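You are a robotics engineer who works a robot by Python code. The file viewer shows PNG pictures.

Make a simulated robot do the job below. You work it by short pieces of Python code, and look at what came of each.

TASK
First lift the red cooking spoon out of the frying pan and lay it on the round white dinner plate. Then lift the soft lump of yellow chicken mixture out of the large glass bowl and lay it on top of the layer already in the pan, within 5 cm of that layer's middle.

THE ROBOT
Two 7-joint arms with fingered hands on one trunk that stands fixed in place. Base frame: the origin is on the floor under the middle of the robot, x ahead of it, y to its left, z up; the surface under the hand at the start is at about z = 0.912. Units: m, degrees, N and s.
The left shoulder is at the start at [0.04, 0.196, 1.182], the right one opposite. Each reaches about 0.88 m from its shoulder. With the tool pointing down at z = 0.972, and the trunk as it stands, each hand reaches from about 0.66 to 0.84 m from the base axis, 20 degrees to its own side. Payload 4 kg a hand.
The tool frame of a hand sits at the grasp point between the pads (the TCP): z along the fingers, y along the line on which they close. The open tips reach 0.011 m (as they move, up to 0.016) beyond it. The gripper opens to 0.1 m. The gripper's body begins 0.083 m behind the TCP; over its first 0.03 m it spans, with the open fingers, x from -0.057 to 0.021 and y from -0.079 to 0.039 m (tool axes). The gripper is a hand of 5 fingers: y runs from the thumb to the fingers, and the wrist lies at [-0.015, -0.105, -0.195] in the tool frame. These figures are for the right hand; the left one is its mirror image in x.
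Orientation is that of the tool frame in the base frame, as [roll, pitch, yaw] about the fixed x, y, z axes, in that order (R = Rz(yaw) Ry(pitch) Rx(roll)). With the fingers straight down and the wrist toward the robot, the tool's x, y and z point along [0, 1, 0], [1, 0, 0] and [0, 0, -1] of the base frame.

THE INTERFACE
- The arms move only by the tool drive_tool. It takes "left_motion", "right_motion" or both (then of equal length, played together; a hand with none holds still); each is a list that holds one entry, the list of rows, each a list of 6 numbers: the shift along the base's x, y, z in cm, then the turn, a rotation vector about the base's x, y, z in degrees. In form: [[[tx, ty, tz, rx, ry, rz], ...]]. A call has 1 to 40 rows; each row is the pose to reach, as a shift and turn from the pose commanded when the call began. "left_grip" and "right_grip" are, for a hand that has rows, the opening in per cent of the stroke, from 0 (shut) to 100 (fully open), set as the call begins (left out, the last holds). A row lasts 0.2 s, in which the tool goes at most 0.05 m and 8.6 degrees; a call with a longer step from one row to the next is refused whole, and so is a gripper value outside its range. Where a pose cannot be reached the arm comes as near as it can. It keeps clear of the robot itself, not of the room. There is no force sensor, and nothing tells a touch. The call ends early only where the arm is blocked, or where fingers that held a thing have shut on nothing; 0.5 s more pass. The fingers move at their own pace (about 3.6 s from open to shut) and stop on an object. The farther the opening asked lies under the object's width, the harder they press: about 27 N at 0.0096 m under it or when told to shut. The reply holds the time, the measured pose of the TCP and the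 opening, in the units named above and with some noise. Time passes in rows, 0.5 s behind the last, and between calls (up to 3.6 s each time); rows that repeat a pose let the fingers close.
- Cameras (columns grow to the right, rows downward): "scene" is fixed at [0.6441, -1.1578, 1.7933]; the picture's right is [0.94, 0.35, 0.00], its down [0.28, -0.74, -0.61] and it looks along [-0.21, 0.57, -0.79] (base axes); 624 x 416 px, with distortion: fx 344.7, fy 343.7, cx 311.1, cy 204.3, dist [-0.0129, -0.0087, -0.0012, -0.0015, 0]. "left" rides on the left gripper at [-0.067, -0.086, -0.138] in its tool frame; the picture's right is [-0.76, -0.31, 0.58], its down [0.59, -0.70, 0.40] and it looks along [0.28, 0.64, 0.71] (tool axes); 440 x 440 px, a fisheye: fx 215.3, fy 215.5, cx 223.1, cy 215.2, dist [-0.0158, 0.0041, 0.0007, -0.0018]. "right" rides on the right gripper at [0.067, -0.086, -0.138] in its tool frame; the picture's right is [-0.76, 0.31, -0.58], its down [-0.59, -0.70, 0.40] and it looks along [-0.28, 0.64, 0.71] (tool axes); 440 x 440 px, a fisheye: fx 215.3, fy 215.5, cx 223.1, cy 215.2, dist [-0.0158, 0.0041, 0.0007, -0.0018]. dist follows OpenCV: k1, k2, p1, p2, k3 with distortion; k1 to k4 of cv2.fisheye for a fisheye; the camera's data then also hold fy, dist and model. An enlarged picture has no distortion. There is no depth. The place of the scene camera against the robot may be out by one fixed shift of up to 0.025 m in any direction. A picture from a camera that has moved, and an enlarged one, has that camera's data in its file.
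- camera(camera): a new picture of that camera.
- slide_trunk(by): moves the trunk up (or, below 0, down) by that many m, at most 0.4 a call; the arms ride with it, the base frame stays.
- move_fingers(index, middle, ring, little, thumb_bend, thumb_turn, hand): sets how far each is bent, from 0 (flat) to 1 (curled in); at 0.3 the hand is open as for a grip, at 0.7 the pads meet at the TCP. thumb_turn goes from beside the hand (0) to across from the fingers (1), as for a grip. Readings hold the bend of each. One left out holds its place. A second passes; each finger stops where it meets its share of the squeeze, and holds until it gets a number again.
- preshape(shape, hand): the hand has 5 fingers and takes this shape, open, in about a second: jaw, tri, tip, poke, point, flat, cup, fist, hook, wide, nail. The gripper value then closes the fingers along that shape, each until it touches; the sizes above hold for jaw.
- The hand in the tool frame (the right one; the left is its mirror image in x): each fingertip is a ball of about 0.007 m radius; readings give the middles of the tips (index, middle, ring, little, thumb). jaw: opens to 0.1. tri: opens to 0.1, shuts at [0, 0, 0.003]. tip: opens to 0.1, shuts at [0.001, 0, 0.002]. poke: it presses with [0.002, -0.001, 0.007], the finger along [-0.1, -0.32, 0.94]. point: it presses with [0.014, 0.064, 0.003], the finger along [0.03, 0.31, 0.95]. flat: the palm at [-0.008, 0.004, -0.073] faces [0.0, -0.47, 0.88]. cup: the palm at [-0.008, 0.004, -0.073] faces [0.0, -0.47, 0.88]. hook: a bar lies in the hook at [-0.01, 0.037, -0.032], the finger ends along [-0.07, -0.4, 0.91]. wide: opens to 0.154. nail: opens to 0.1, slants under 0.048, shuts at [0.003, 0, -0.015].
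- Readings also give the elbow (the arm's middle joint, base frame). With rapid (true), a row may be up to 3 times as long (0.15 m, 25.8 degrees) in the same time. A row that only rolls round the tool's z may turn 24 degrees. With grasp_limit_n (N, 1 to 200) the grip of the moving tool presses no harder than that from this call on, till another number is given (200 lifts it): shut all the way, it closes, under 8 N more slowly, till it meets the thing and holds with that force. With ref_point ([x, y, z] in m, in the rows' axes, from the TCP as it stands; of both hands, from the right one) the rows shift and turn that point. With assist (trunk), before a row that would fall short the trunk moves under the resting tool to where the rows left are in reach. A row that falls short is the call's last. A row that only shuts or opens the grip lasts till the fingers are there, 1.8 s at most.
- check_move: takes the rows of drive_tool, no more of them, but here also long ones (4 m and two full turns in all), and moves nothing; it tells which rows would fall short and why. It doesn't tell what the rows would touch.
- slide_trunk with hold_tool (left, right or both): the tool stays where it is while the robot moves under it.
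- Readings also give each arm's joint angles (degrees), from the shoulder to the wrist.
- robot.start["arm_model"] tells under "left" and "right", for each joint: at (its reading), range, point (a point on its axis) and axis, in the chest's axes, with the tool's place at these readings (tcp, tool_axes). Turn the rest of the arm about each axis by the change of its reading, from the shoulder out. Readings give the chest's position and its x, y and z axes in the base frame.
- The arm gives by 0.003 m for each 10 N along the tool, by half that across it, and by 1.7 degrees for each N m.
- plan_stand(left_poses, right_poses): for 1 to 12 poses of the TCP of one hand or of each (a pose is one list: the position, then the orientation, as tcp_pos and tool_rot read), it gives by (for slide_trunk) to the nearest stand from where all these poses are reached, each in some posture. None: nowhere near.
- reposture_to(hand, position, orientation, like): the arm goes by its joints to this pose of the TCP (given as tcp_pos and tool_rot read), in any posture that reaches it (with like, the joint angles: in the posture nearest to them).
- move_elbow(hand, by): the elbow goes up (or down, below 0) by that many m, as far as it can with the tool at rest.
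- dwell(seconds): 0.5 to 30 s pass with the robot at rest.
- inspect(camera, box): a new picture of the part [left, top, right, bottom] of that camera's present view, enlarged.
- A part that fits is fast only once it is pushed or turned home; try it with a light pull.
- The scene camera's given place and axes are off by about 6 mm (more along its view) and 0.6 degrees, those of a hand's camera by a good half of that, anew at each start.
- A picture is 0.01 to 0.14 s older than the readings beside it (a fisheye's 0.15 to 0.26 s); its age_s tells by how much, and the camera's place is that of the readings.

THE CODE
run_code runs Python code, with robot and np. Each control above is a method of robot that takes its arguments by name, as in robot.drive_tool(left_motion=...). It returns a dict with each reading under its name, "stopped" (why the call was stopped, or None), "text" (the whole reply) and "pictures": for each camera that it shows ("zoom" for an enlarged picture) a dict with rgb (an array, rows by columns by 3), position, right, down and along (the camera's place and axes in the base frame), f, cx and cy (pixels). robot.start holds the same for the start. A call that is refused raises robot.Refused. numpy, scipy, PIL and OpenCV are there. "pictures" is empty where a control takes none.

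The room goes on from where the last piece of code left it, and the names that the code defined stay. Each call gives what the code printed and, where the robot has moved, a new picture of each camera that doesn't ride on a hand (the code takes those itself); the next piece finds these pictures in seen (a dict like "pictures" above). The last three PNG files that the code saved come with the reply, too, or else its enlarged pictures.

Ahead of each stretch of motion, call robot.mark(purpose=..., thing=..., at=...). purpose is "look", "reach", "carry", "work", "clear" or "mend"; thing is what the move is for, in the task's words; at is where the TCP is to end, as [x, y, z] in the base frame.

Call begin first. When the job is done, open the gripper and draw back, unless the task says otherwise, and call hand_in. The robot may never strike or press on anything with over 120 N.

Request:
begin()

```text
The code runs in /workdir/runs/start0.
clock: 0.0
left_tcp_pos: [0.6234, -0.0315, 1.2124]
left_tool_rot: [-180.0, 0.0, 90.0]
left_finger_gap: 0.0997
left_shape: jaw
left_bend: [0.3, 0.3, 0.3, 0.3, 0.3, 0.98]
left_fingertips: [[-0.0054, 0.055, 0.0002], [0.0116, 0.057, 0.0041], [0.0276, 0.0589, 0.0005], [0.0429, 0.053, -0.0213], [-0.0005, -0.0584, 0.0029]]
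left_joint angles: [92.8, 1.0, -43.1, 72.1, 35.6, -110.5, 43.5]
left_elbow: [0.3832, 0.1807, 1.1944]
right_tcp_pos: [0.4143, -0.4962, 1.1634]
right_tool_rot: [-180.0, 0.1, 89.9]
right_finger_gap: 0.1001
right_shape: jaw
right_bend: [0.3, 0.3, 0.3, 0.3, 0.3, 0.98]
right_fingertips: [[0.0062, 0.0551, 0.0003], [-0.0106, 0.0574, 0.0045], [-0.0274, 0.0578, -0.0007], [-0.0433, 0.053, -0.0208], [-0.0001, -0.0574, 0.0026]]
right_joint angles: [37.6, 112.8, -21.1, 105.2, 108.0, -61.7, 6.9]
right_elbow: [-0.0039, -0.5191, 1.3032]
trunk travel left (down, up): [-0.381, 0.366]
chest position: [0.0203, -0.0013, 1.1845]
chest axes: [[0.9977, -0.0002, -0.0684], [0.0002, 1.0, 0.0002], [0.0684, -0.0002, 0.9977]]
at 0 s; pictures: scene
```

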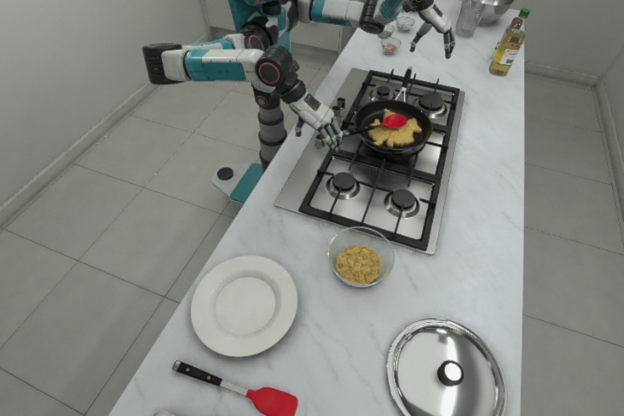

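```python
from PIL import Image
import json
print(robot.start.keys())
print({k:v for k,v in robot.start['pictures']['scene'].items() if k!='rgb'})
print(json.dumps(robot.start['arm_model'],default=lambda x:np.array(x).tolist()))
def sv(p,n,s=1):
    im=Image.fromarray(np.array(p['rgb']).astype('uint8'))
    if s!=1: im=im.resize((int(im.width*s),int(im.height*s)),Image.LANCZOS)
    im.save(n)
z1=robot.inspect(camera='scene',box=[320,70,450,180])['pictures']['zoom']
z2=robot.inspect(camera='scene',box=[315,215,410,300])['pictures']['zoom']
print({k:v for k,v in z1.items() if k!='rgb'},z1['rgb'].shape)
print({k:v for k,v in z2.items() if k!='rgb'},z2['rgb'].shape)
sv(z1,'z1.png');sv(z2,'z2.png');sv(robot.start['pictures']['scene'],'s.png',2)
```

```text
dict_keys(['stopped', 'text', 'clock', 'left_tcp_pos', 'left_tool_rot', 'left_finger_gap', 'left_shape', 'left_bend', 'left_fingertips', 'left_joint angles', 'left_elbow', 'right_tcp_pos', 'right_tool_rot', 'right_finger_gap', 'right_shape', 'right_bend', 'right_fingertips', 'right_joint angles', 'right_elbow', 'trunk travel left (down, up)', 'chest position', 'chest axes', 'pictures', 'arm_model'])
{'position': array([ 0.6441, -1.1578,  1.7933]), 'right': array([0.9359, 0.3523, 0.    ]), 'down': array([ 0.28  , -0.7438, -0.6069]), 'along': array([-0.2138,  0.568 , -0.7948]), 'f': 344.7, 'cx': 311.1, 'cy': 204.3, 'fy': 343.7, 'dist': array([-0.0129, -0.0087, -0.0012, -0.0015,  0.    ]), 'model': 'radial', 'age_s': 0.096}
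{"left": {"at": [92.79, 1.0, -43.12, 72.09, 35.63, -110.47, 43.51], "range": [[-66.0, 170.0], [-23.0, 147.0], [-147.0, 147.0], [2.0, 144.0], [-164.0, 164.0], [-115.0, 115.0], [-172.0, 172.0]], "point": [[0.0195, 0.1254, 0.0002], [0.0195, 0.1964, 0.0002], [0.1223, 0.1982, 0.0053], [0.3615, 0.1816, 0.0393], [0.4195, 0.1231, 0.1058], [0.4807, -0.0158, 0.2586], [0.5167, -0.0158, 0.2171]], "axis": [[0.0, -1.0, 0.0002], [-0.0491, 0.0002, 0.9988], [-0.9986, -0.0174, -0.0491], [0.0462, -0.7299, -0.682], [-0.2843, 0.6449, -0.7094], [-0.5203, -0.7253, -0.4509], [-0.655, 0.0002, 0.7556]], "slides": [false, false, false, false, false, false, false], "tcp": [0.599, -0.0309, 0.0713], "tool_axes": [[0.0001, 1.0, -0.0001], [0.9977, -0.0001, 0.0684], [0.0684, -0.0001, -0.9977]]}, "right": {"at": [37.56, 112.8, -21.15, 105.17, 108.02, -61.7, 6.94], "range": [[-66.0, 170.0], [-23.0, 147.0], [-147.0, 147.0], [2.0, 144.0], [-164.0, 164.0], [-115.0, 115.0], [-172.0, 172.0]], "point": [[0.0195, -0.125, 0.0003], [0.0195, -0.196, 0.0003], [-0.0048, -0.2909, 0.0319], [-0.0329, -0.5166, 0.115], [0.0661, -0.534, 0.1482], [0.2752, -0.5111, 0.1943], [0.3113, -0.5111, 0.1528]], "axis": [[0.0, -1.0, 0.0002], [-0.7925, -0.0001, -0.6099], [-0.2363, -0.9218, 0.3072], [-0.2385, 0.3615, 0.9013], [0.971, 0.1064, 0.2142], [0.0914, -0.9927, 0.0791], [0.6549, 0.0, -0.7557]], "slides": [false, false, false, false, false, false, false], "tcp": [0.3935, -0.4961, 0.007], "tool_axes": [[-0.0001, 1.0, 0.0], [0.9977, 0.0001, 0.0683], [0.0683, 0.0, -0.9977]]}}
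{'position': array([ 0.6441, -1.1578,  1.7933]), 'right': array([0.9359, 0.3523, 0.    ]), 'down': array([ 0.28  , -0.7438, -0.6069]), 'along': array([-0.2138,  0.568 , -0.7948]), 'f': 1286.0, 'cx': 34.5, 'cy': 504.7, 'age_s': 0.096} (414, 624, 3)
{'position': array([ 0.6441, -1.1578,  1.7933]), 'right': array([0.9359, 0.3523, 0.    ]), 'down': array([ 0.28  , -0.7438, -0.6069]), 'along': array([-0.2138,  0.568 , -0.7948]), 'f': 1665.9, 'cx': 62.2, 'cy': -52.2, 'age_s': 0.096} (414, 624, 3)
at 0 s; pictures: z1.png, z2.png, s.png
```

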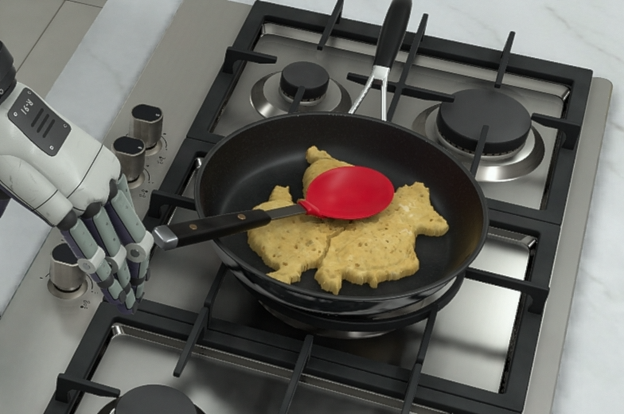

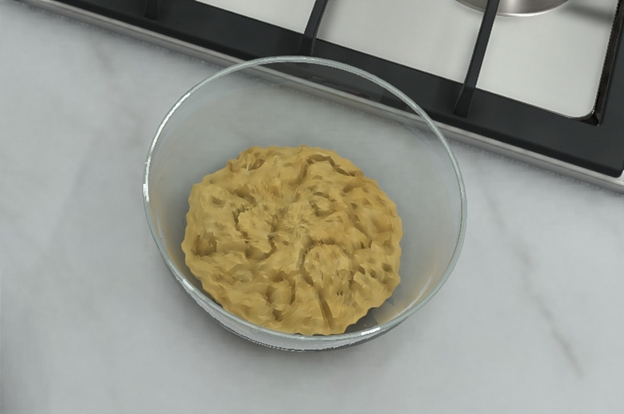

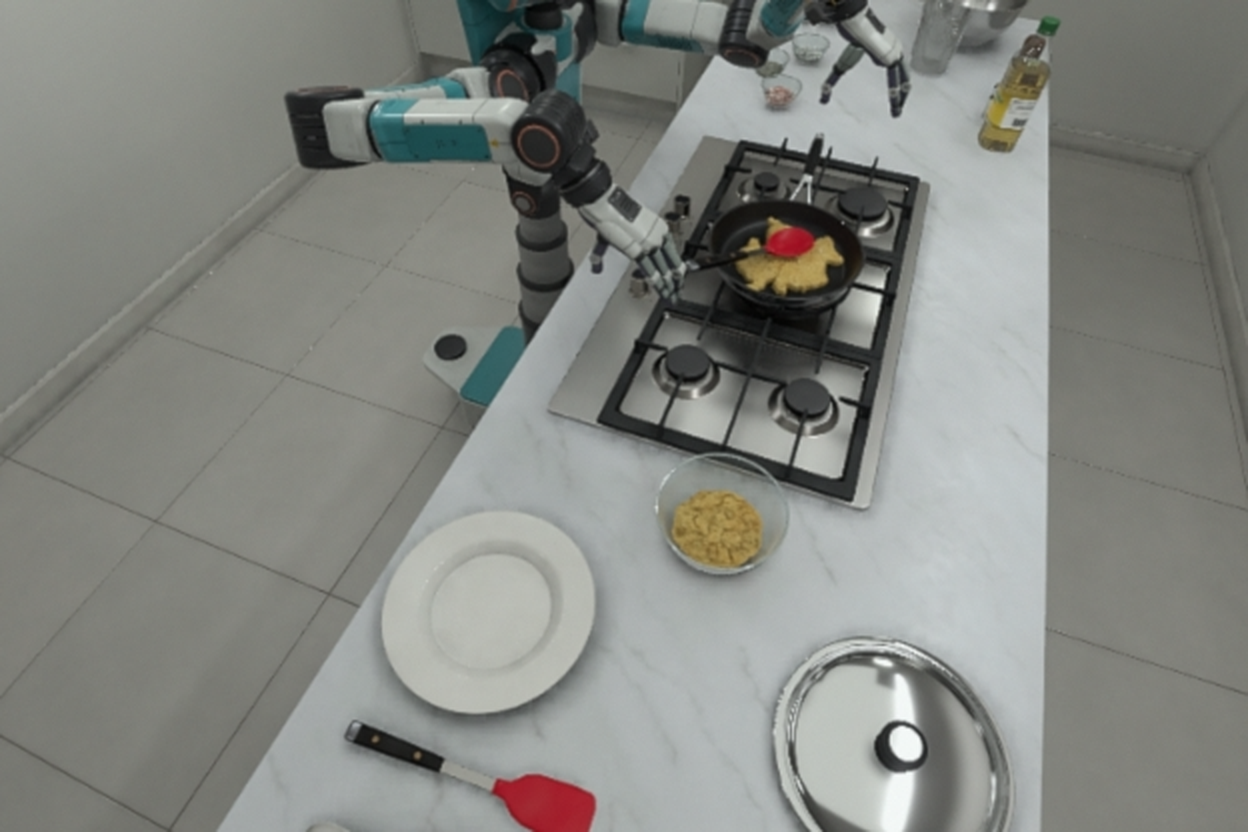

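```python
pl=robot.camera(camera='left')['pictures']['left']
pr=robot.camera(camera='right')['pictures']['right']
for p in (pl,pr): print({k:v for k,v in p.items() if k!='rgb'})
sv(pl,'l.png',2);sv(pr,'r.png',2)
z3=robot.inspect(camera='scene',box=[170,245,320,365])['pictures']['zoom']; sv(z3,'z3.png')
```

```text
{'position': array([ 0.5383, -0.0975,  1.3504]), 'right': array([-0.3064, -0.7578, -0.576 ]), 'down': array([-0.7034,  0.588 , -0.3993]), 'along': array([ 0.6414,  0.2829, -0.7132]), 'f': 215.3, 'cx': 223.1, 'cy': 215.2, 'fy': 215.5, 'dist': array([-0.0158,  0.0041,  0.0007, -0.0018]), 'model': 'fisheye', 'age_s': 0.211}
{'position': array([ 0.329 , -0.429 ,  1.3003]), 'right': array([ 0.307 , -0.757 ,  0.5769]), 'down': array([-0.7033, -0.5888, -0.3984]), 'along': array([ 0.6412, -0.2834, -0.7131]), 'f': 215.3, 'cx': 223.1, 'cy': 215.2, 'fy': 215.5, 'dist': array([-0.0158,  0.0041,  0.0007, -0.0018]), 'model': 'fisheye', 'age_s': 0.243}
at 0 s; pictures: l.png, r.png, z3.png
```

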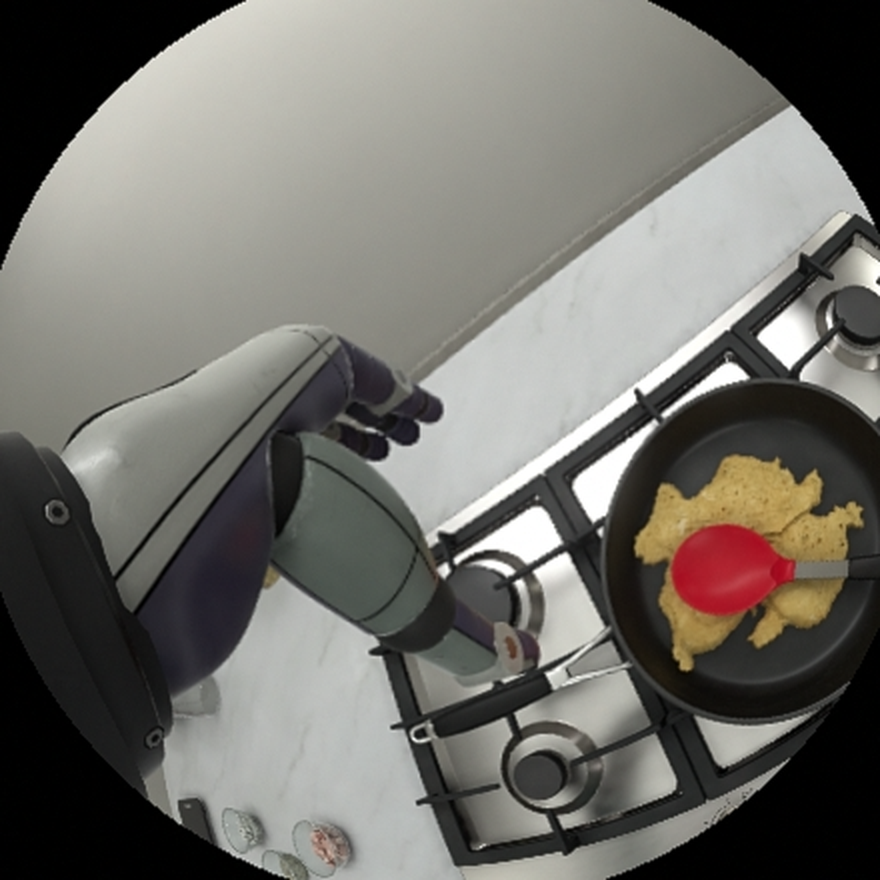

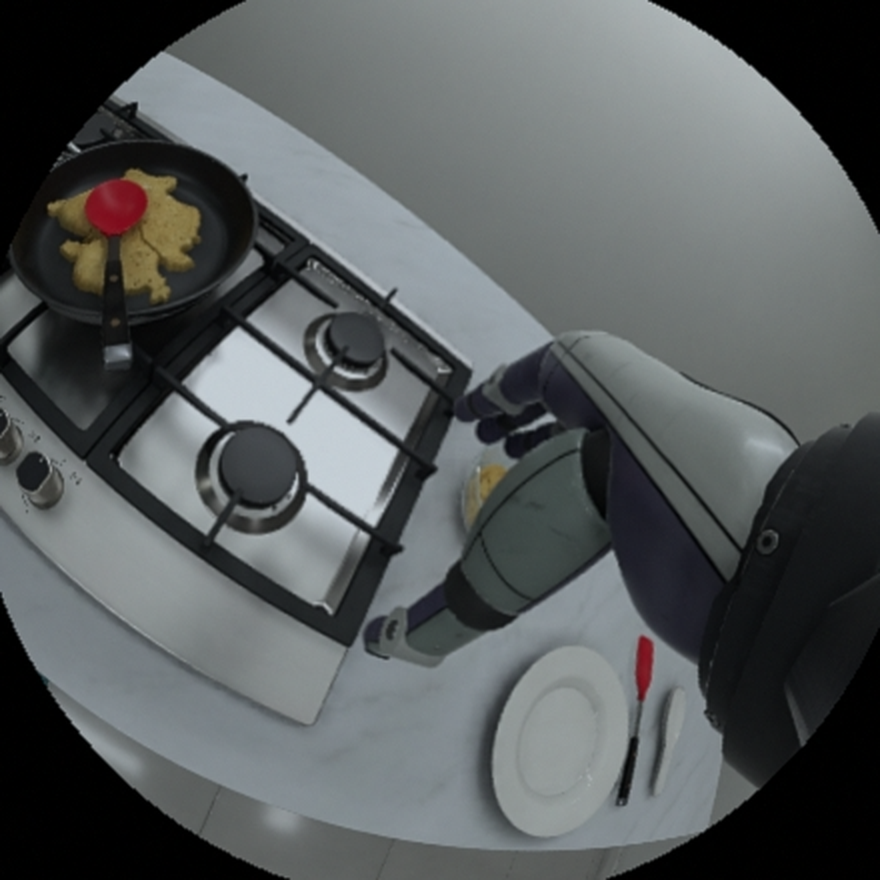

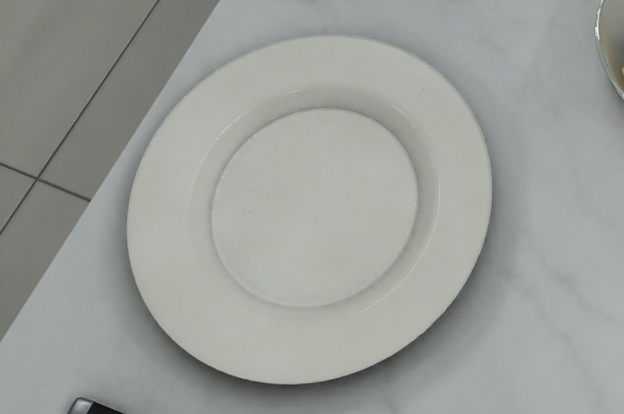

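```python
zr=robot.inspect(camera='right',box=[10,70,130,200])['pictures']['zoom']; sv(zr,'zr.png',2)
zl=robot.inspect(camera='left',box=[310,215,440,345])['pictures']['zoom']; sv(zl,'zl.png',2)
zs=robot.inspect(camera='scene',box=[335,100,425,160])['pictures']['zoom']; sv(zs,'zs.png',2)
for p in (zr,zl,zs): print({k:v for k,v in p.items() if k!='rgb'},p['rgb'].shape)
```

```text
{'position': array([ 0.329 , -0.429 ,  1.3003]), 'right': array([ 0.307 , -0.757 ,  0.5769]), 'down': array([-0.7033, -0.5888, -0.3984]), 'along': array([ 0.6412, -0.2834, -0.7131]), 'f': 212.7, 'cx': 455.9, 'cy': 455.9, 'age_s': 0.243} (440, 440, 3)
{'position': array([ 0.5383, -0.0975,  1.3504]), 'right': array([-0.3064, -0.7578, -0.576 ]), 'down': array([-0.7034,  0.588 , -0.3993]), 'along': array([ 0.6414,  0.2829, -0.7132]), 'f': 205.1, 'cx': 0.1, 'cy': 0.1, 'age_s': 0.211} (440, 440, 3)
{'position': array([ 0.6441, -1.1578,  1.7933]), 'right': array([0.9359, 0.3523, 0.    ]), 'down': array([ 0.28  , -0.7438, -0.6069]), 'along': array([-0.2138,  0.568 , -0.7948]), 'f': 2361.1, 'cx': -161.7, 'cy': 718.2, 'age_s': 0.096} (414, 624, 3)
at 0 s; pictures: zr.png, zl.png, zs.png
```

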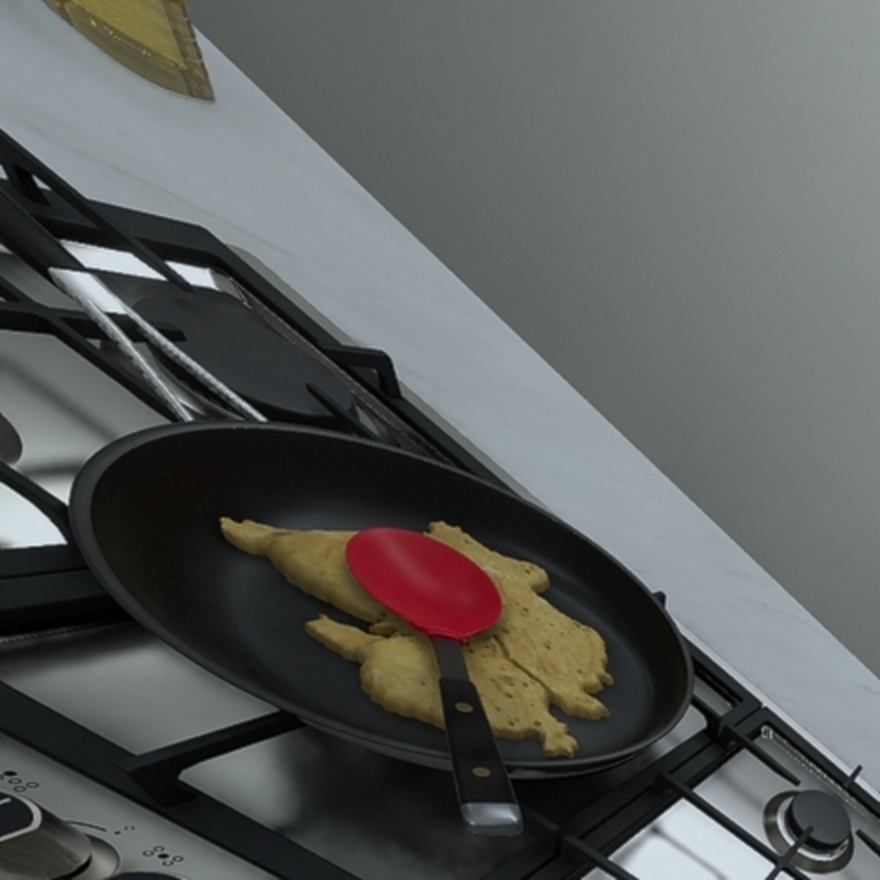

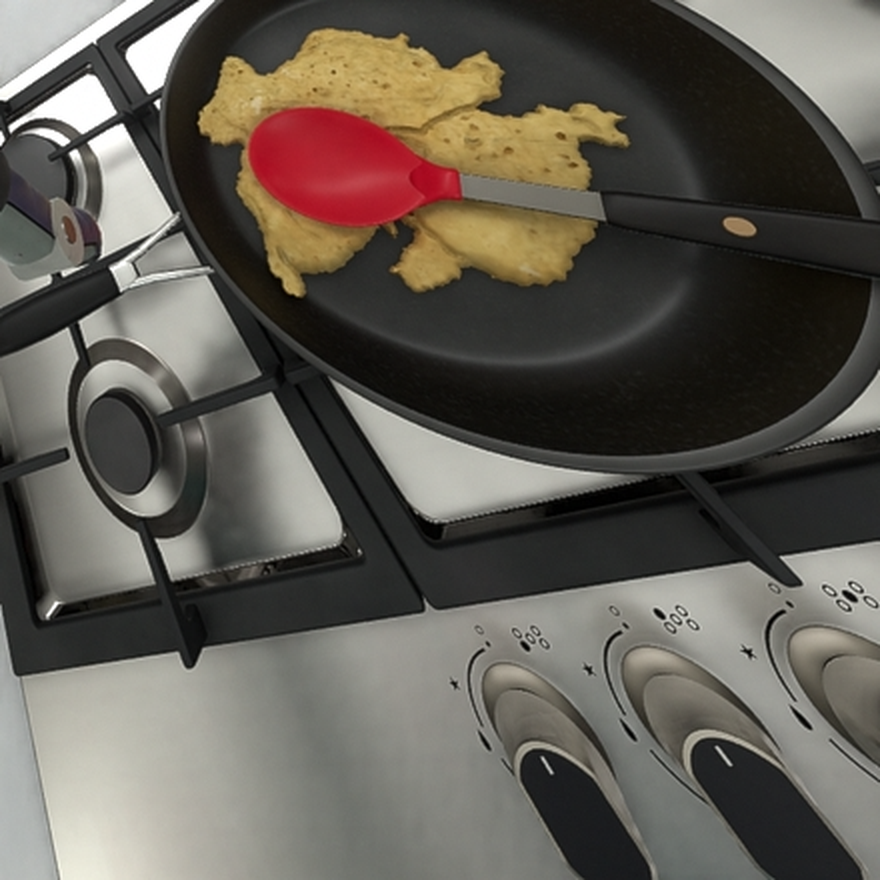

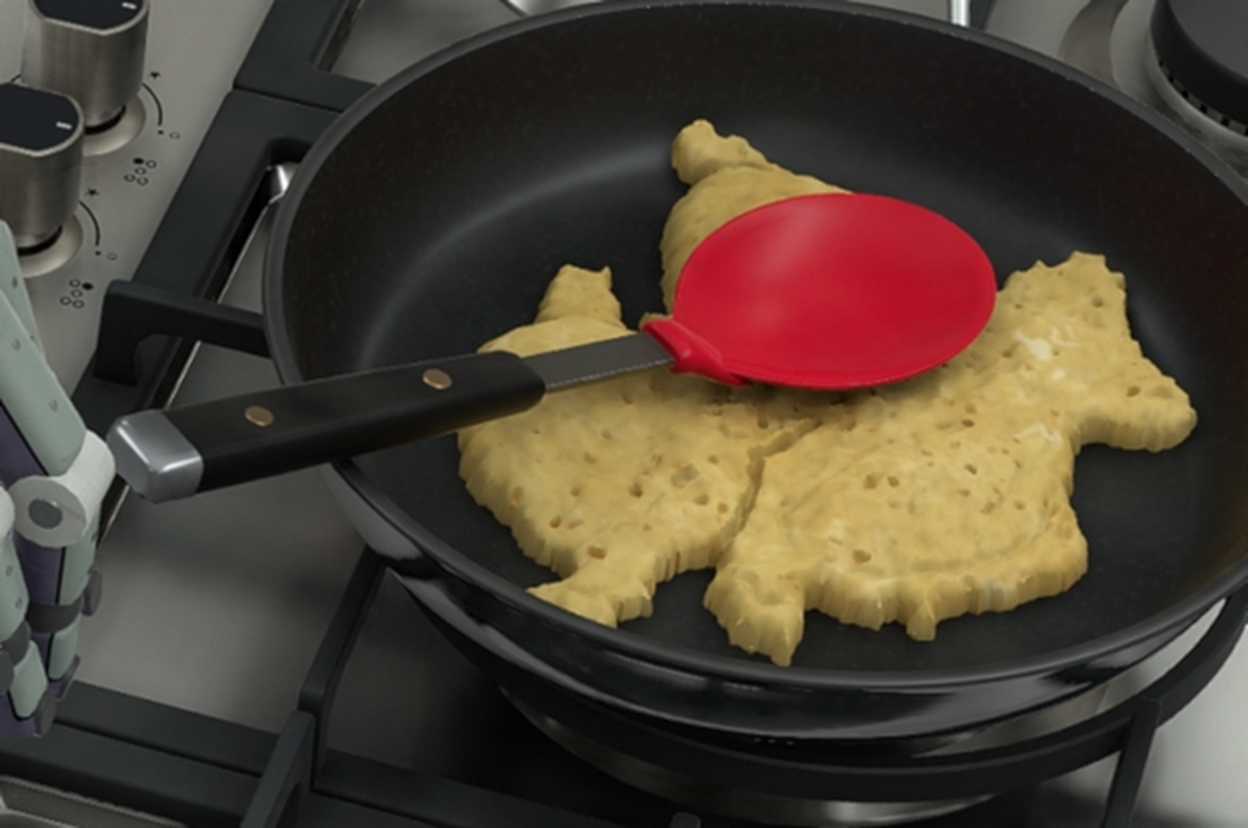

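```python
import cv2
from scipy.spatial.transform import Rotation as Rot
from scipy.optimize import least_squares
def ray(p,u,v,s=1):
    u=(u+0.5)/s-0.5; v=(v+0.5)/s-0.5
    K=np.array([[p['f'],0,p['cx']],[0,p.get('fy',p['f']),p['cy']],[0,0,1.]])
    pt=np.array([[[u,v]]],float)
    m=p.get('model')
    if m=='fisheye':
        x=(u-K[0,2])/K[0,0];y=(v-K[1,2])/K[1,1]; td=np.hypot(x,y); t=td; k=p['dist']
        for i in range(30): t=td/(1+k[0]*t**2+k[1]*t**4+k[2]*t**6+k[3]*t**8)
        c=np.array([np.sin(t)*x/td,np.sin(t)*y/td,np.cos(t)])
    elif m=='radial':
        x,y=cv2.undistortPoints(pt,K,np.array(p['dist']))[0,0]; c=np.array([x,y,1])
    else: c=np.array([(u-K[0,2])/K[0,0],(v-K[1,2])/K[1,1],1])
    d=c[0]*np.array(p['right'])+c[1]*np.array(p['down'])+c[2]*np.array(p['along'])
    return np.array(p['position'],float),d/np.linalg.norm(d)
def proj(p,X,s=1):
    X=np.atleast_2d(X)-np.array(p['position'])
    c=np.stack([X@np.array(p['right']),X@np.array(p['down']),X@np.array(p['along'])],1)
    m=p.get('model'); fx=p['f'];fy=p.get('fy',fx)
    if m=='fisheye':
        r=np.hypot(c[:,0],c[:,1]);t=np.arctan2(r,c[:,2]);k=p['dist']
        td=t*(1+k[0]*t**2+k[1]*t**4+k[2]*t**6+k[3]*t**8)
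        x=td*c[:,0]/r;y=td*c[:,1]/r
    else:
        x=c[:,0]/c[:,2];y=c[:,1]/c[:,2]
        if m=='radial':
            k1,k2,p1,p2,k3=p['dist'];r2=x*x+y*y;f=1+k1*r2+k2*r2**2+k3*r2**3
            x,y=x*f+2*p1*x*y+p2*(r2+2*x*x),y*f+p1*(r2+2*y*y)+2*p2*x*y
    return (np.stack([fx*x+p['cx'],fy*y+p['cy']],1)+0.5)*s-0.5
def tri(*rs):
    A=np.zeros((3,3));b=np.zeros(3)
    for o,d in rs:
        M=np.eye(3)-np.outer(d,d);A+=M;b+=M@o
    X=np.linalg.solve(A,b)
    return X,[round(float(np.linalg.norm(np.cross(X-o,d))),4) for o,d in rs]
def onz(r,z):
    o,d=r; return o+d*(z-o[2])/d[2]
np.set_printoptions(precision=4,suppress=True)
P={'riv1':((464,707),(739,227),(437,379)),'riv2':((481,771),None,(259,416)),'junc':((455,679),(604,205),(522,365)),'neck':((447,640),(461,185),(660,345)),'tipA':((222,519),(300,296),(700,121)),'tipC':((322,616),(392,268),(608,268))}
for k,(a,b,c) in P.items():
    R_=ray(zr,*a,2);S_=ray(zs,*c,2)
    print(k,'RS',tri(R_,S_))
    if b:
        L_=ray(zl,*b,2); X,e=tri(R_,L_); print('   RL',X,e,'all',tri(R_,L_,S_)); o,d=S_; print('   scene off', (X-o)-d*((X-o)@d))
```

```text
riv1 RS (array([ 0.4953, -0.2268,  1.0165]), [0.0014, 0.0014])
   RL [ 0.4907 -0.2273  1.0175] [0.0034, 0.0034] all (array([ 0.4926, -0.2265,  1.0172]), [0.0024, 0.0048, 0.0033])
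   scene off [-0.0052 -0.001  -0.0002]
riv2 RS (array([ 0.4607, -0.2701,  1.0294]), [0.001, 0.001])
junc RS (array([ 0.5125, -0.2041,  1.0084]), [0.0013, 0.0013])
   RL [ 0.5094 -0.2039  1.0079] [0.0027, 0.0027] all (array([ 0.5107, -0.2033,  1.0082]), [0.0022, 0.0036, 0.0023])
   scene off [-0.0035 -0.0012 -0.0009]
neck RS (array([ 0.5417, -0.1692,  0.9957]), [0.0017, 0.0017])
   RL [ 0.5371 -0.1695  0.9957] [0.0037, 0.0037] all (array([ 0.539 , -0.1686,  0.9957]), [0.0029, 0.0051, 0.0034])
   scene off [-0.0051 -0.0015 -0.0012]
tipA RS (array([ 0.5283, -0.0543,  0.9804]), [0.0018, 0.0018])
   RL [ 0.5197 -0.0609  0.9865] [0.0048, 0.0048] all (array([ 0.5232, -0.059 ,  0.9848]), [0.0028, 0.0077, 0.0059])
   scene off [-0.0096 -0.0011 -0.0001]
tipC RS (array([ 0.518 , -0.1131,  0.9713]), [0.002, 0.002])
   RL [ 0.514  -0.1135  0.9711] [0.0034, 0.0034] all (array([ 0.5156, -0.1127,  0.9716]), [0.0029, 0.0046, 0.0032])
   scene off [-0.0046 -0.0017 -0.0015]
at 0 s; pictures: none, as the robot has not moved
```

```python
zp=robot.inspect(camera='right',box=[235,315,345,425])['pictures']['zoom']; sv(zp,'zp.png',2)
zb=robot.inspect(camera='right',box=[215,205,285,275])['pictures']['zoom']; sv(zb,'zb.png',2)
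zh=robot.inspect(camera='right',box=[35,120,85,195])['pictures']['zoom']; sv(zh,'zh.png',2)
```

```text
at 0 s; pictures: zp.png, zb.png, zh.png
```

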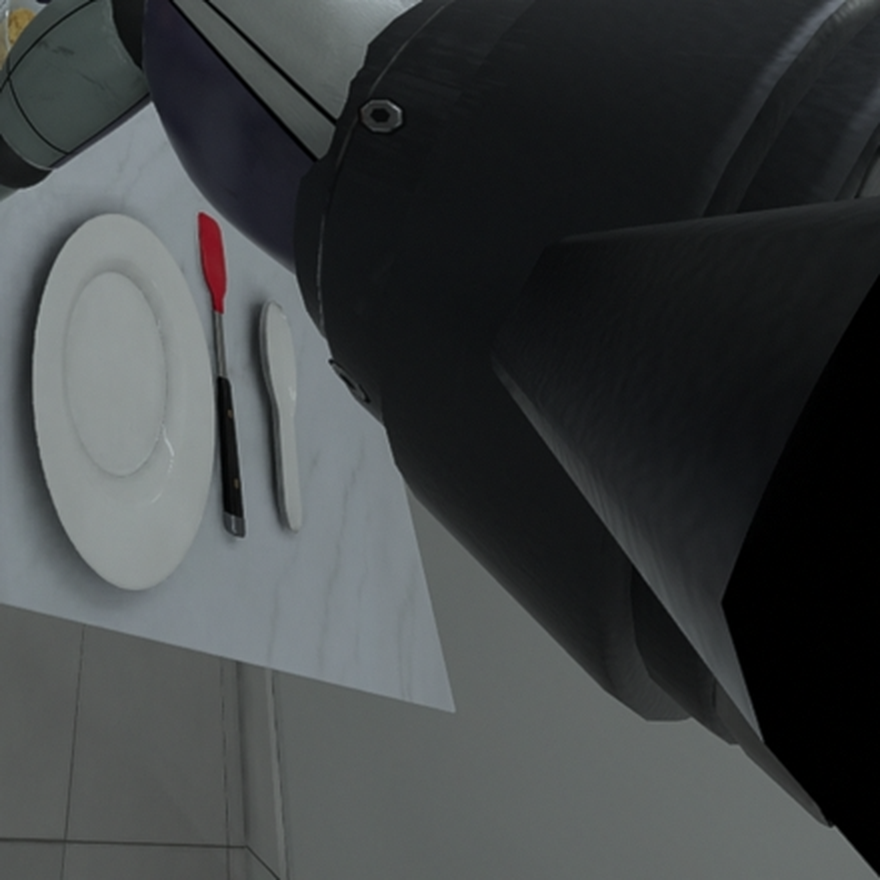

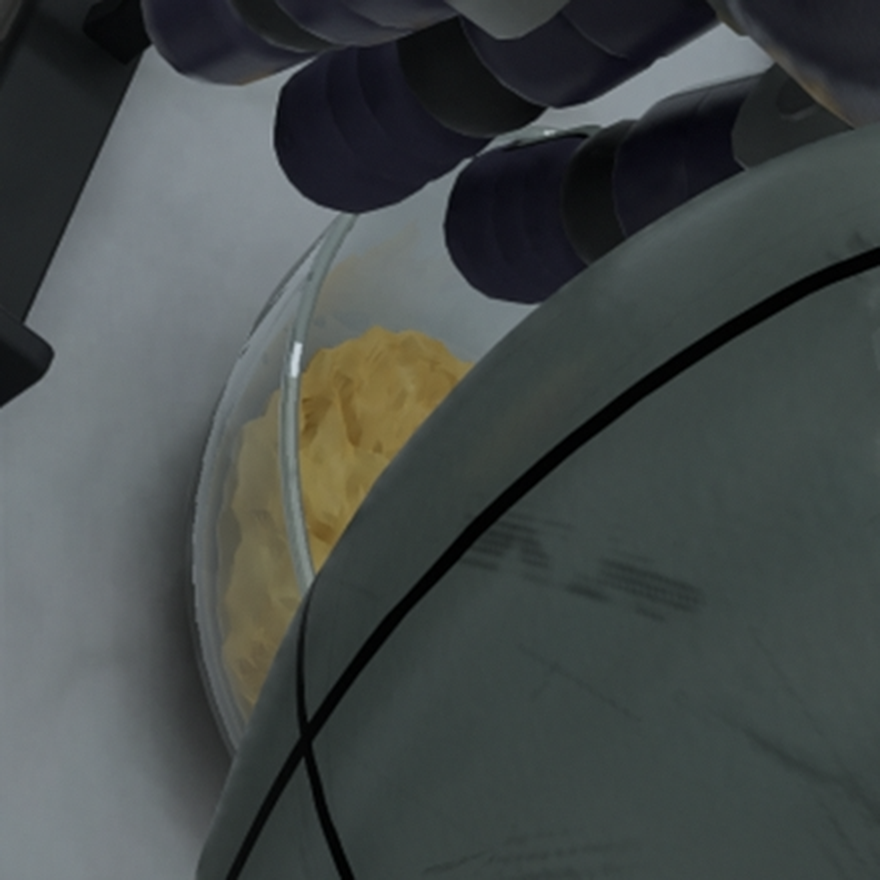

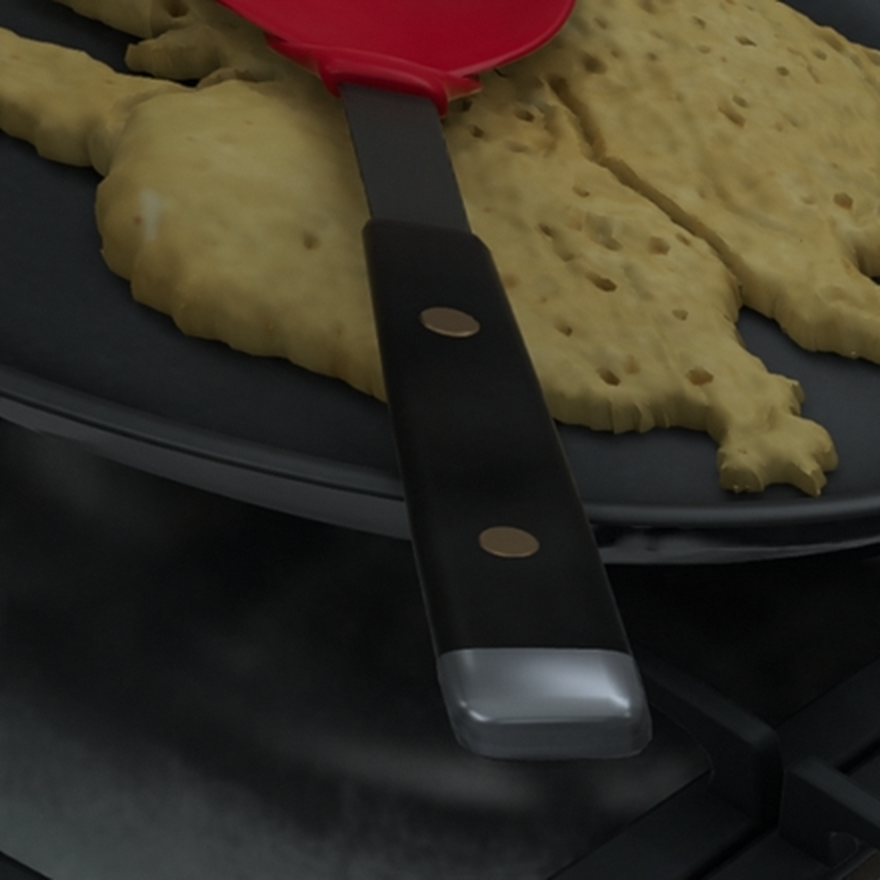

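```python
def circ(obs,x0):
    rs=[ray(p,u,v,s) for p,s,pts in obs for u,v in pts]
    def f(x): return [np.linalg.norm(onz(r,x[2])[:2]-x[:2])-x[3] for r in rs]
    r=least_squares(f,x0); return r.x,np.abs(r.fun).max()
plate=circ([(z3,1,[(127,232),(330,35),(492,190),(283,384),(180,103),(440,313),(455,85),(165,330)]),(zp,2,[(32,390),(112,213),(214,420),(135,590)])],[.35,-.8,.93,.13]);print('plate',plate)
print('plate floor',circ([(z3,1,[(211,215),(322,108),(417,195),(305,308)]),(zp,2,[(64,370),(112,272),(166,385),(120,475)])],[.35,-.8,.92,.07]))
bowl=circ([(z2,1,[(146,190),(290,59),(464,205),(310,338),(185,97),(415,108),(420,304),(190,287)]),(zb,2,[(345,220),(298,345),(290,450),(305,575),(550,133)])],[.6,-.7,1.0,.09]);print('bowl',bowl)
pan=circ([(z1,1,[(195,190),(320,112),(488,215),(360,300),(440,145),(240,130),(450,277),(255,272)]),(zr,2,[(70,500),(220,421),(693,675),(560,768),(200,655)]),(zl,2,[(160,125),(640,472),(300,352),(780,80)])],[.56,-.15,1.01,.13]);print('pan',pan)
print('riv1',tri(ray(zh,450,322,2),ray(zs,437,379,2)))
print('riv2',tri(ray(zh,509,542,2),ray(zs,259,416,2)))
print('end top',tri(ray(zh,550,720,2),ray(zs,135,447,2)))
print('cap R top',tri(ray(zh,632,653,2),ray(zs,200,455,2)),'cap L top',tri(ray(zh,442,652,2),ray(zs,158,410,2)))
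print('end bottom R',tri(ray(zh,640,755,2),ray(zs,155,502,2)))
print('tip',tri(ray(zl,248,150,2),ray(zs,970,235,2)))
for z in (0.985,0.99,0.995,1.0): print(z,onz(ray(zl,248,150,2),z),onz(ray(zl,325,108,2),z),onz(ray(zl,345,226,2),z))
# lump
for z in (0.93,0.94,0.95,0.96):
    pts=np.array([onz(ray(z2,u,v),z) for u,v in [(182,245),(402,235),(295,147),(305,335),(205,180),(372,180),(380,303),(210,295)]])
    r=least_squares(lambda x:np.linalg.norm(pts[:,:2]-x[:2],axis=1)-x[2],[.6,-.7,.05]);print(z,r.x)
# hob corner / counter
print('hob corner',tri(ray(robot.start['pictures']['scene'],549,411,2),ray(pr,313,724,2)))
```

```text
plate (array([ 0.3668, -0.8998,  0.9346,  0.1353]), np.float64(0.005697574814720774))
plate floor (array([ 0.3679, -0.9002,  0.9162,  0.0781]), np.float64(0.004697695066597715))
bowl (array([ 0.6103, -0.6909,  0.986 ,  0.0869]), np.float64(0.0010478762912083106))
pan (array([ 0.5727, -0.16  ,  1.0085,  0.1353]), np.float64(0.007814458998093687))
riv1 (array([ 0.4952, -0.227 ,  1.0166]), [0.0015, 0.0015])
riv2 (array([ 0.4606, -0.2705,  1.0294]), [0.0012, 0.0012])
end top (array([ 0.4372, -0.299 ,  1.0355]), [0.0014, 0.0014])
cap R top (array([ 0.453 , -0.2974,  1.0365]), [0.0014, 0.0014]) cap L top (array([ 0.4379, -0.2822,  1.0337]), [0.0015, 0.0015])
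end bottom R (array([ 0.4446, -0.3052,  1.0253]), [0.0018, 0.0018])
tip (array([ 0.6034, -0.0847,  0.9871]), [0.0046, 0.0046])
0.985 [ 0.5991 -0.0854  0.985 ] [ 0.6001 -0.1441  0.985 ] [ 0.5378 -0.1053  0.985 ]
0.99 [ 0.5983 -0.0855  0.99  ] [ 0.5992 -0.1435  0.99  ] [ 0.5378 -0.1052  0.99  ]
0.995 [ 0.5974 -0.0857  0.995 ] [ 0.5984 -0.1428  0.995 ] [ 0.5378 -0.1051  0.995 ]
1.0 [ 0.5966 -0.0859  1.    ] [ 0.5975 -0.1422  1.    ] [ 0.5378 -0.105   1.    ]
0.93 [ 0.6098 -0.6902  0.0617]
0.94 [ 0.6101 -0.6956  0.061 ]
0.95 [ 0.6105 -0.701   0.0603]
0.96 [ 0.6109 -0.7064  0.0596]
hob corner (array([ 0.3029, -0.5768,  0.9181]), [0.0028, 0.0028])
at 0 s; pictures: none, as the robot has not moved
```

```python
from scipy.interpolate import CubicSpline, PchipInterpolator
def RR(rpy): return Rot.from_euler('xyz',rpy,degrees=True)
def toolR(az,tilt=0,lean=0):
    # az: azimuth of tool y; tilt: tool x dips; lean: about tool x
    return Rot.from_euler('z',az,degrees=True)*RR([180,0,90])*Rot.from_euler('y',-tilt,degrees=True)*Rot.from_euler('x',lean,degrees=True)
cur={'p':np.array(robot.start['right_tcp_pos']),'R':RR([180,0,90])}
def mkrows(ps,Rs,p0=None,R0=None):
    p0=cur['p'] if p0 is None else p0; R0=cur['R'] if R0 is None else R0
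    return [[*map(float,(np.array(p)-p0)*100),*map(float,(R*R0.inv()).as_rotvec(degrees=True))] for p,R in zip(ps,Rs)]
def path(wps,v=0.035,w=6.0,nmin=3):
    P=np.array([cur['p']]+[np.array(a,float) for a,b in wps]); V=np.array([np.zeros(3)]+[(b*cur['R'].inv()).as_rotvec(degrees=True) for a,b in wps])
    d=np.maximum(np.linalg.norm(np.diff(P,axis=0),axis=1)/v,np.linalg.norm(np.diff(V,axis=0),axis=1)/w)+1e-6
    t=np.r_[0,np.cumsum(d)]; f=PchipInterpolator(t,np.c_[P,V])
    n=max(nmin,int(np.ceil(t[-1]))+2)
    sp=np.minimum(1,np.minimum(np.arange(1,n+1),np.arange(n,0,-1))/3.); s=np.cumsum(sp)/sp.sum()*t[-1]
    Q=f(s); return [q[:3] for q in Q],[Rot.from_rotvec(q[3:],degrees=True)*cur['R'] for q in Q]
def show(r):
    for k in ('stopped','clock','right_tcp_pos','right_tool_rot','right_finger_gap','right_bend','right_fingertips','right_joint angles','right_elbow'): print(k,r.get(k))
def go(wps,grip=None,v=0.035,w=6.0,nmin=3,**kw):
    ps,Rs=path(wps,v,w,nmin)
    if grip is not None: kw['right_grip']=grip
    r=robot.drive_tool(right_motion=[mkrows(ps,Rs)],**kw)
    if r['stopped'] or np.linalg.norm(np.array(r['right_tcp_pos'])-ps[-1])>0.01:
        print(r['text']); cur['p']=np.array(r['right_tcp_pos']);cur['R']=RR(r['right_tool_rot'])
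    else: cur['p']=ps[-1];cur['R']=Rs[-1]; show(r)
    return r
def chk(wps): print(robot.check_move(right_motion=[mkrows([a for a,b in wps],[b for a,b in wps])])['text'])
Rg=toolR(-38.5,13); print(Rg.as_matrix())
riv1=np.array([0.494,-0.227,1.017]); ux,uy,uz=Rg.as_matrix().T
G=riv1+0.006*ux+0.0035*uz; print(G)
pre=G-0.06*uz
Rp=toolR(-62,4); pc=np.array([0.366,-0.900,0.94]); PL=pc-0.06*toolR(-62).as_matrix()[:,0]
chk([(pre,Rg),(G,Rg),(G+[0,0,0.08],Rg),([0.42,-0.55,1.1],toolR(-50,8)),(PL+[0,0,0.08],Rp),(PL,Rp)])
```

```text
[[ 0.6066  0.7826 -0.14  ]
 [ 0.7625 -0.6225 -0.176 ]
 [-0.225   0.     -0.9744]]
[ 0.4971 -0.223   1.0122]
right hand would fall short: row 5, 6 (row 5: the arm is stretched; short by 0.018 m and 1.0 degrees; no clear posture reaches the last pose from here; it does with the tool turned by [-26.0, -14.0, 2.0] degrees about the base axes; with assist the robot looks for a place from which the rows are in reach)
right fingertips at the last pose, as now bent (base frame): [[0.344, -0.974, 0.94], [0.329, -0.984, 0.937], [0.315, -0.992, 0.942], [0.301, -0.995, 0.964], [0.285, -0.877, 0.937]]
at 0 s; pictures: scene
```

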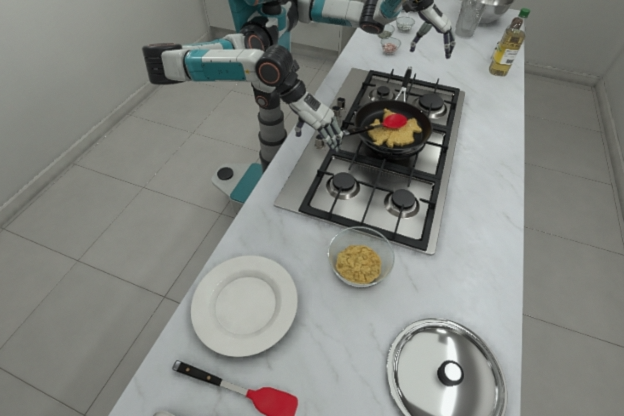

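```python
for az in (-70,-80,-90,-100,-110):
  for tilt in (4,):
    Rp=toolR(az,tilt); PL=pc-0.06*toolR(az).as_matrix()[:,0]
    print(az,tilt,PL)
    chk([(pre,Rg),(G,Rg),(G+[0,0,0.08],Rg),([0.42,-0.55,1.1],toolR(-65,8)),(PL+[0,0.02,0.07],Rp),(PL+[0,0,0.04],Rp),(PL,Rp)])
    print(robot.plan_stand(right_poses=[[*map(float,G),*map(float,Rg.as_euler('xyz',degrees=True))],[*map(float,PL),*map(float,Rp.as_euler('xyz',degrees=True))]])['text'])
```

```text
-70 4 [ 0.3096 -0.9205  0.94  ]
right hand would fall short: row 6, 7 (row 6: joint 1 at its end (1 is at the shoulder); short by 0.008 m and 0.0 degrees; the last pose is in reach with the trunk moved by -0.05 m; with assist the robot looks for a place from which the rows are in reach)
right fingertips at the last pose, as now bent (base frame): [[0.334, -0.97, 0.94], [0.318, -0.978, 0.937], [0.302, -0.984, 0.942], [0.288, -0.985, 0.964], [0.289, -0.866, 0.937]]
by: None
-80 4 [ 0.3069 -0.9104  0.94  ]
every row is in reach
right fingertips at the last pose, as now bent (base frame): [[0.322, -0.964, 0.94], [0.305, -0.969, 0.937], [0.289, -0.971, 0.942], [0.275, -0.97, 0.964], [0.296, -0.853, 0.937]]
by: None
-90 4 [ 0.306 -0.9    0.94 ]
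every row is in reach
right fingertips at the last pose, as now bent (base frame): [[0.312, -0.955, 0.94], [0.294, -0.957, 0.937], [0.278, -0.957, 0.942], [0.264, -0.953, 0.964], [0.305, -0.842, 0.937]]
by: None
-100 4 [ 0.3069 -0.8896  0.94  ]
every row is in reach
right fingertips at the last pose, as now bent (base frame): [[0.303, -0.945, 0.94], [0.286, -0.944, 0.937], [0.269, -0.941, 0.942], [0.257, -0.935, 0.964], [0.316, -0.833, 0.937]]
by: None
-110 4 [ 0.3096 -0.8795  0.94  ]
every row is in reach
right fingertips at the last pose, as now bent (base frame): [[0.296, -0.933, 0.94], [0.279, -0.929, 0.937], [0.263, -0.924, 0.942], [0.252, -0.915, 0.964], [0.329, -0.825, 0.937]]
by: None
at 0 s; pictures: scene
```

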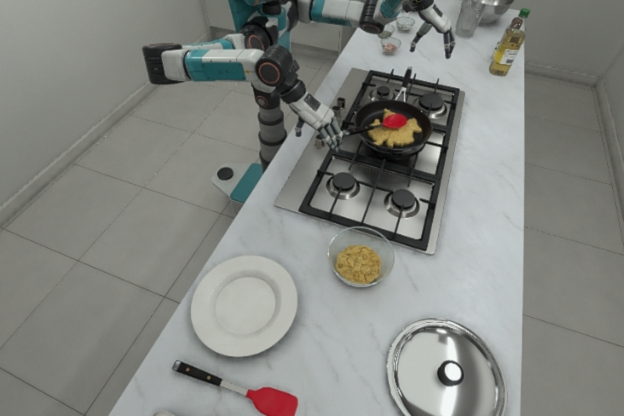

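```python
robot.mark(purpose='reach',thing='red cooking spoon',at=[float(x) for x in G])
r=robot.preshape(shape='tri',hand='right'); show(r)
pre=G-0.05*uz
r=go([(np.array([0.487,-0.285,1.125]),toolR(-32,11)),(pre,Rg)],grip=55)
p1=robot.camera(camera='right')['pictures']['right']; sv(p1,'r.png',2)
s1=robot.inspect(camera='scene',box=[310,70,445,160])['pictures']['zoom']; sv(s1,'s1.png',2)
```

```text
stopped None
clock 0.9
right_tcp_pos [0.4142, -0.4962, 1.1634]
right_tool_rot [-180.0, 0.1, 89.9]
right_finger_gap 0.0998
right_bend [0.31, 0.3, 0.9, 0.92, 0.29, 0.98]
right_fingertips [[0.0088, 0.0549, 0.0005], [-0.0096, 0.0566, 0.0032], [-0.0241, -0.0148, -0.0345], [-0.0351, -0.0137, -0.0415], [-0.0001, -0.0574, 0.0026]]
right_joint angles [37.6, 112.8, -21.2, 105.2, 108.0, -61.7, 7.0]
right_elbow [-0.0039, -0.5191, 1.3032]
stopped None
clock 4.0
right_tcp_pos [0.5053, -0.2128, 1.0635]
right_tool_rot [-179.9, 13.1, 51.3]
right_finger_gap 0.0553
right_bend [0.48, 0.48, 0.94, 0.96, 0.49, 1.0]
right_fingertips [[0.0092, 0.0349, 0.0038], [-0.0096, 0.0346, 0.0041], [-0.0244, -0.0159, -0.0407], [-0.0327, -0.0166, -0.0482], [0.0001, -0.0354, 0.0032]]
right_joint angles [-44.0, 145.4, 50.5, 113.4, 83.9, -87.6, 102.9]
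right_elbow [0.2715, -0.3728, 1.3647]
at 4 s; pictures: scene, r.png, s1.png
```

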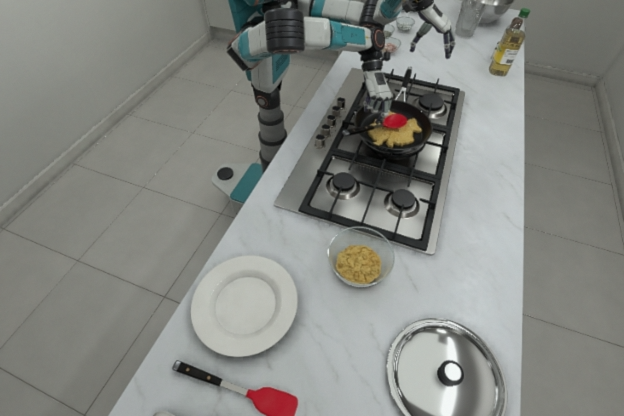

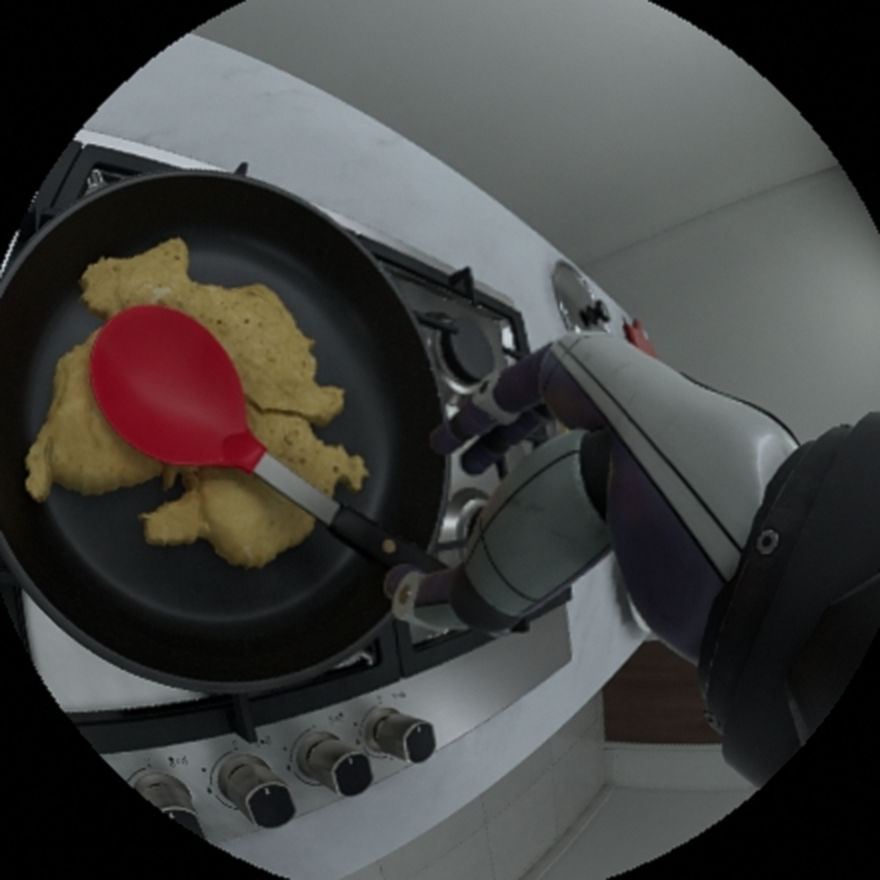

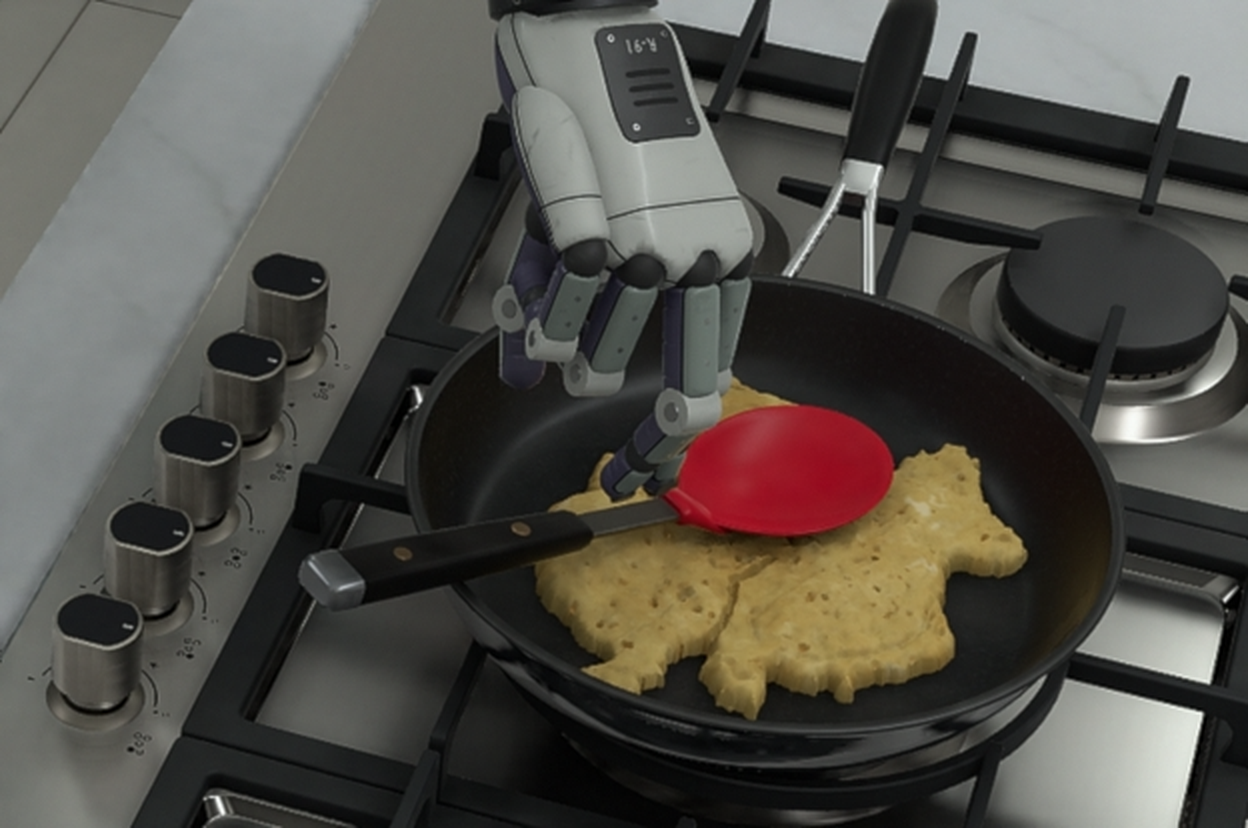

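```python
a=ray(p1,389,546,2)
print(tri(a,ray(zh,450,322,2)),tri(a,ray(zs,437,379,2)),tri(a,ray(zh,450,322,2),ray(zs,437,379,2)))
a=ray(p1,337,514,2); print(tri(a,ray(zh,422,227,2)))
a=ray(p1,260,462,2); print(tri(a,ray(zh,390,92,2)))
print(proj(p1,riv1,2))
T=np.array(r['right_tcp_pos']);Rm=RR(r['right_tool_rot'])
tips=T+Rm.apply(r['right_fingertips']); print(tips); print(proj(s1,tips,2)); print(proj(p1,tips,2)); print(cur['p'],T,p1['position'],cur['p']+Rg.apply([0.067,-0.086,-0.138]))
l1=robot.camera(camera='left')['pictures']['left']; sv(l1,'l.png',2)
```

```text
(array([ 0.4956, -0.2251,  1.0119]), [0.0011, 0.0011]) (array([ 0.4949, -0.2223,  1.0145]), [0.0003, 0.0003]) (array([ 0.4954, -0.2242,  1.0137]), [0.0012, 0.0022, 0.0018])
(array([ 0.5141, -0.2017,  1.0028]), [0.001, 0.001])
(array([ 0.5418, -0.1671,  0.9911]), [0.0016, 0.0016])
[[399.3358 545.9712]]
[[ 0.5376 -0.2283  1.0577]
 [ 0.5259 -0.2425  1.0616]
 [ 0.4839 -0.2142  1.1087]
 [ 0.4793 -0.2188  1.1179]
 [ 0.4773 -0.1911  1.0604]]
[[645.7761 472.6477]
 [606.1049 480.2773]
 [529.8267 298.9   ]
 [517.3676 281.5277]
 [511.8485 368.9198]]
[[448.5305 443.5307]
 [478.2159 467.5554]
 [551.5651 557.2838]
 [582.4251 565.025 ]
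 [410.0691 591.9521]]
[ 0.5042 -0.2142  1.061 ] [ 0.5053 -0.2128  1.0635] [ 0.4988 -0.0823  1.1823] [ 0.4968 -0.0853  1.1803]
at 4 s; pictures: l.png
```

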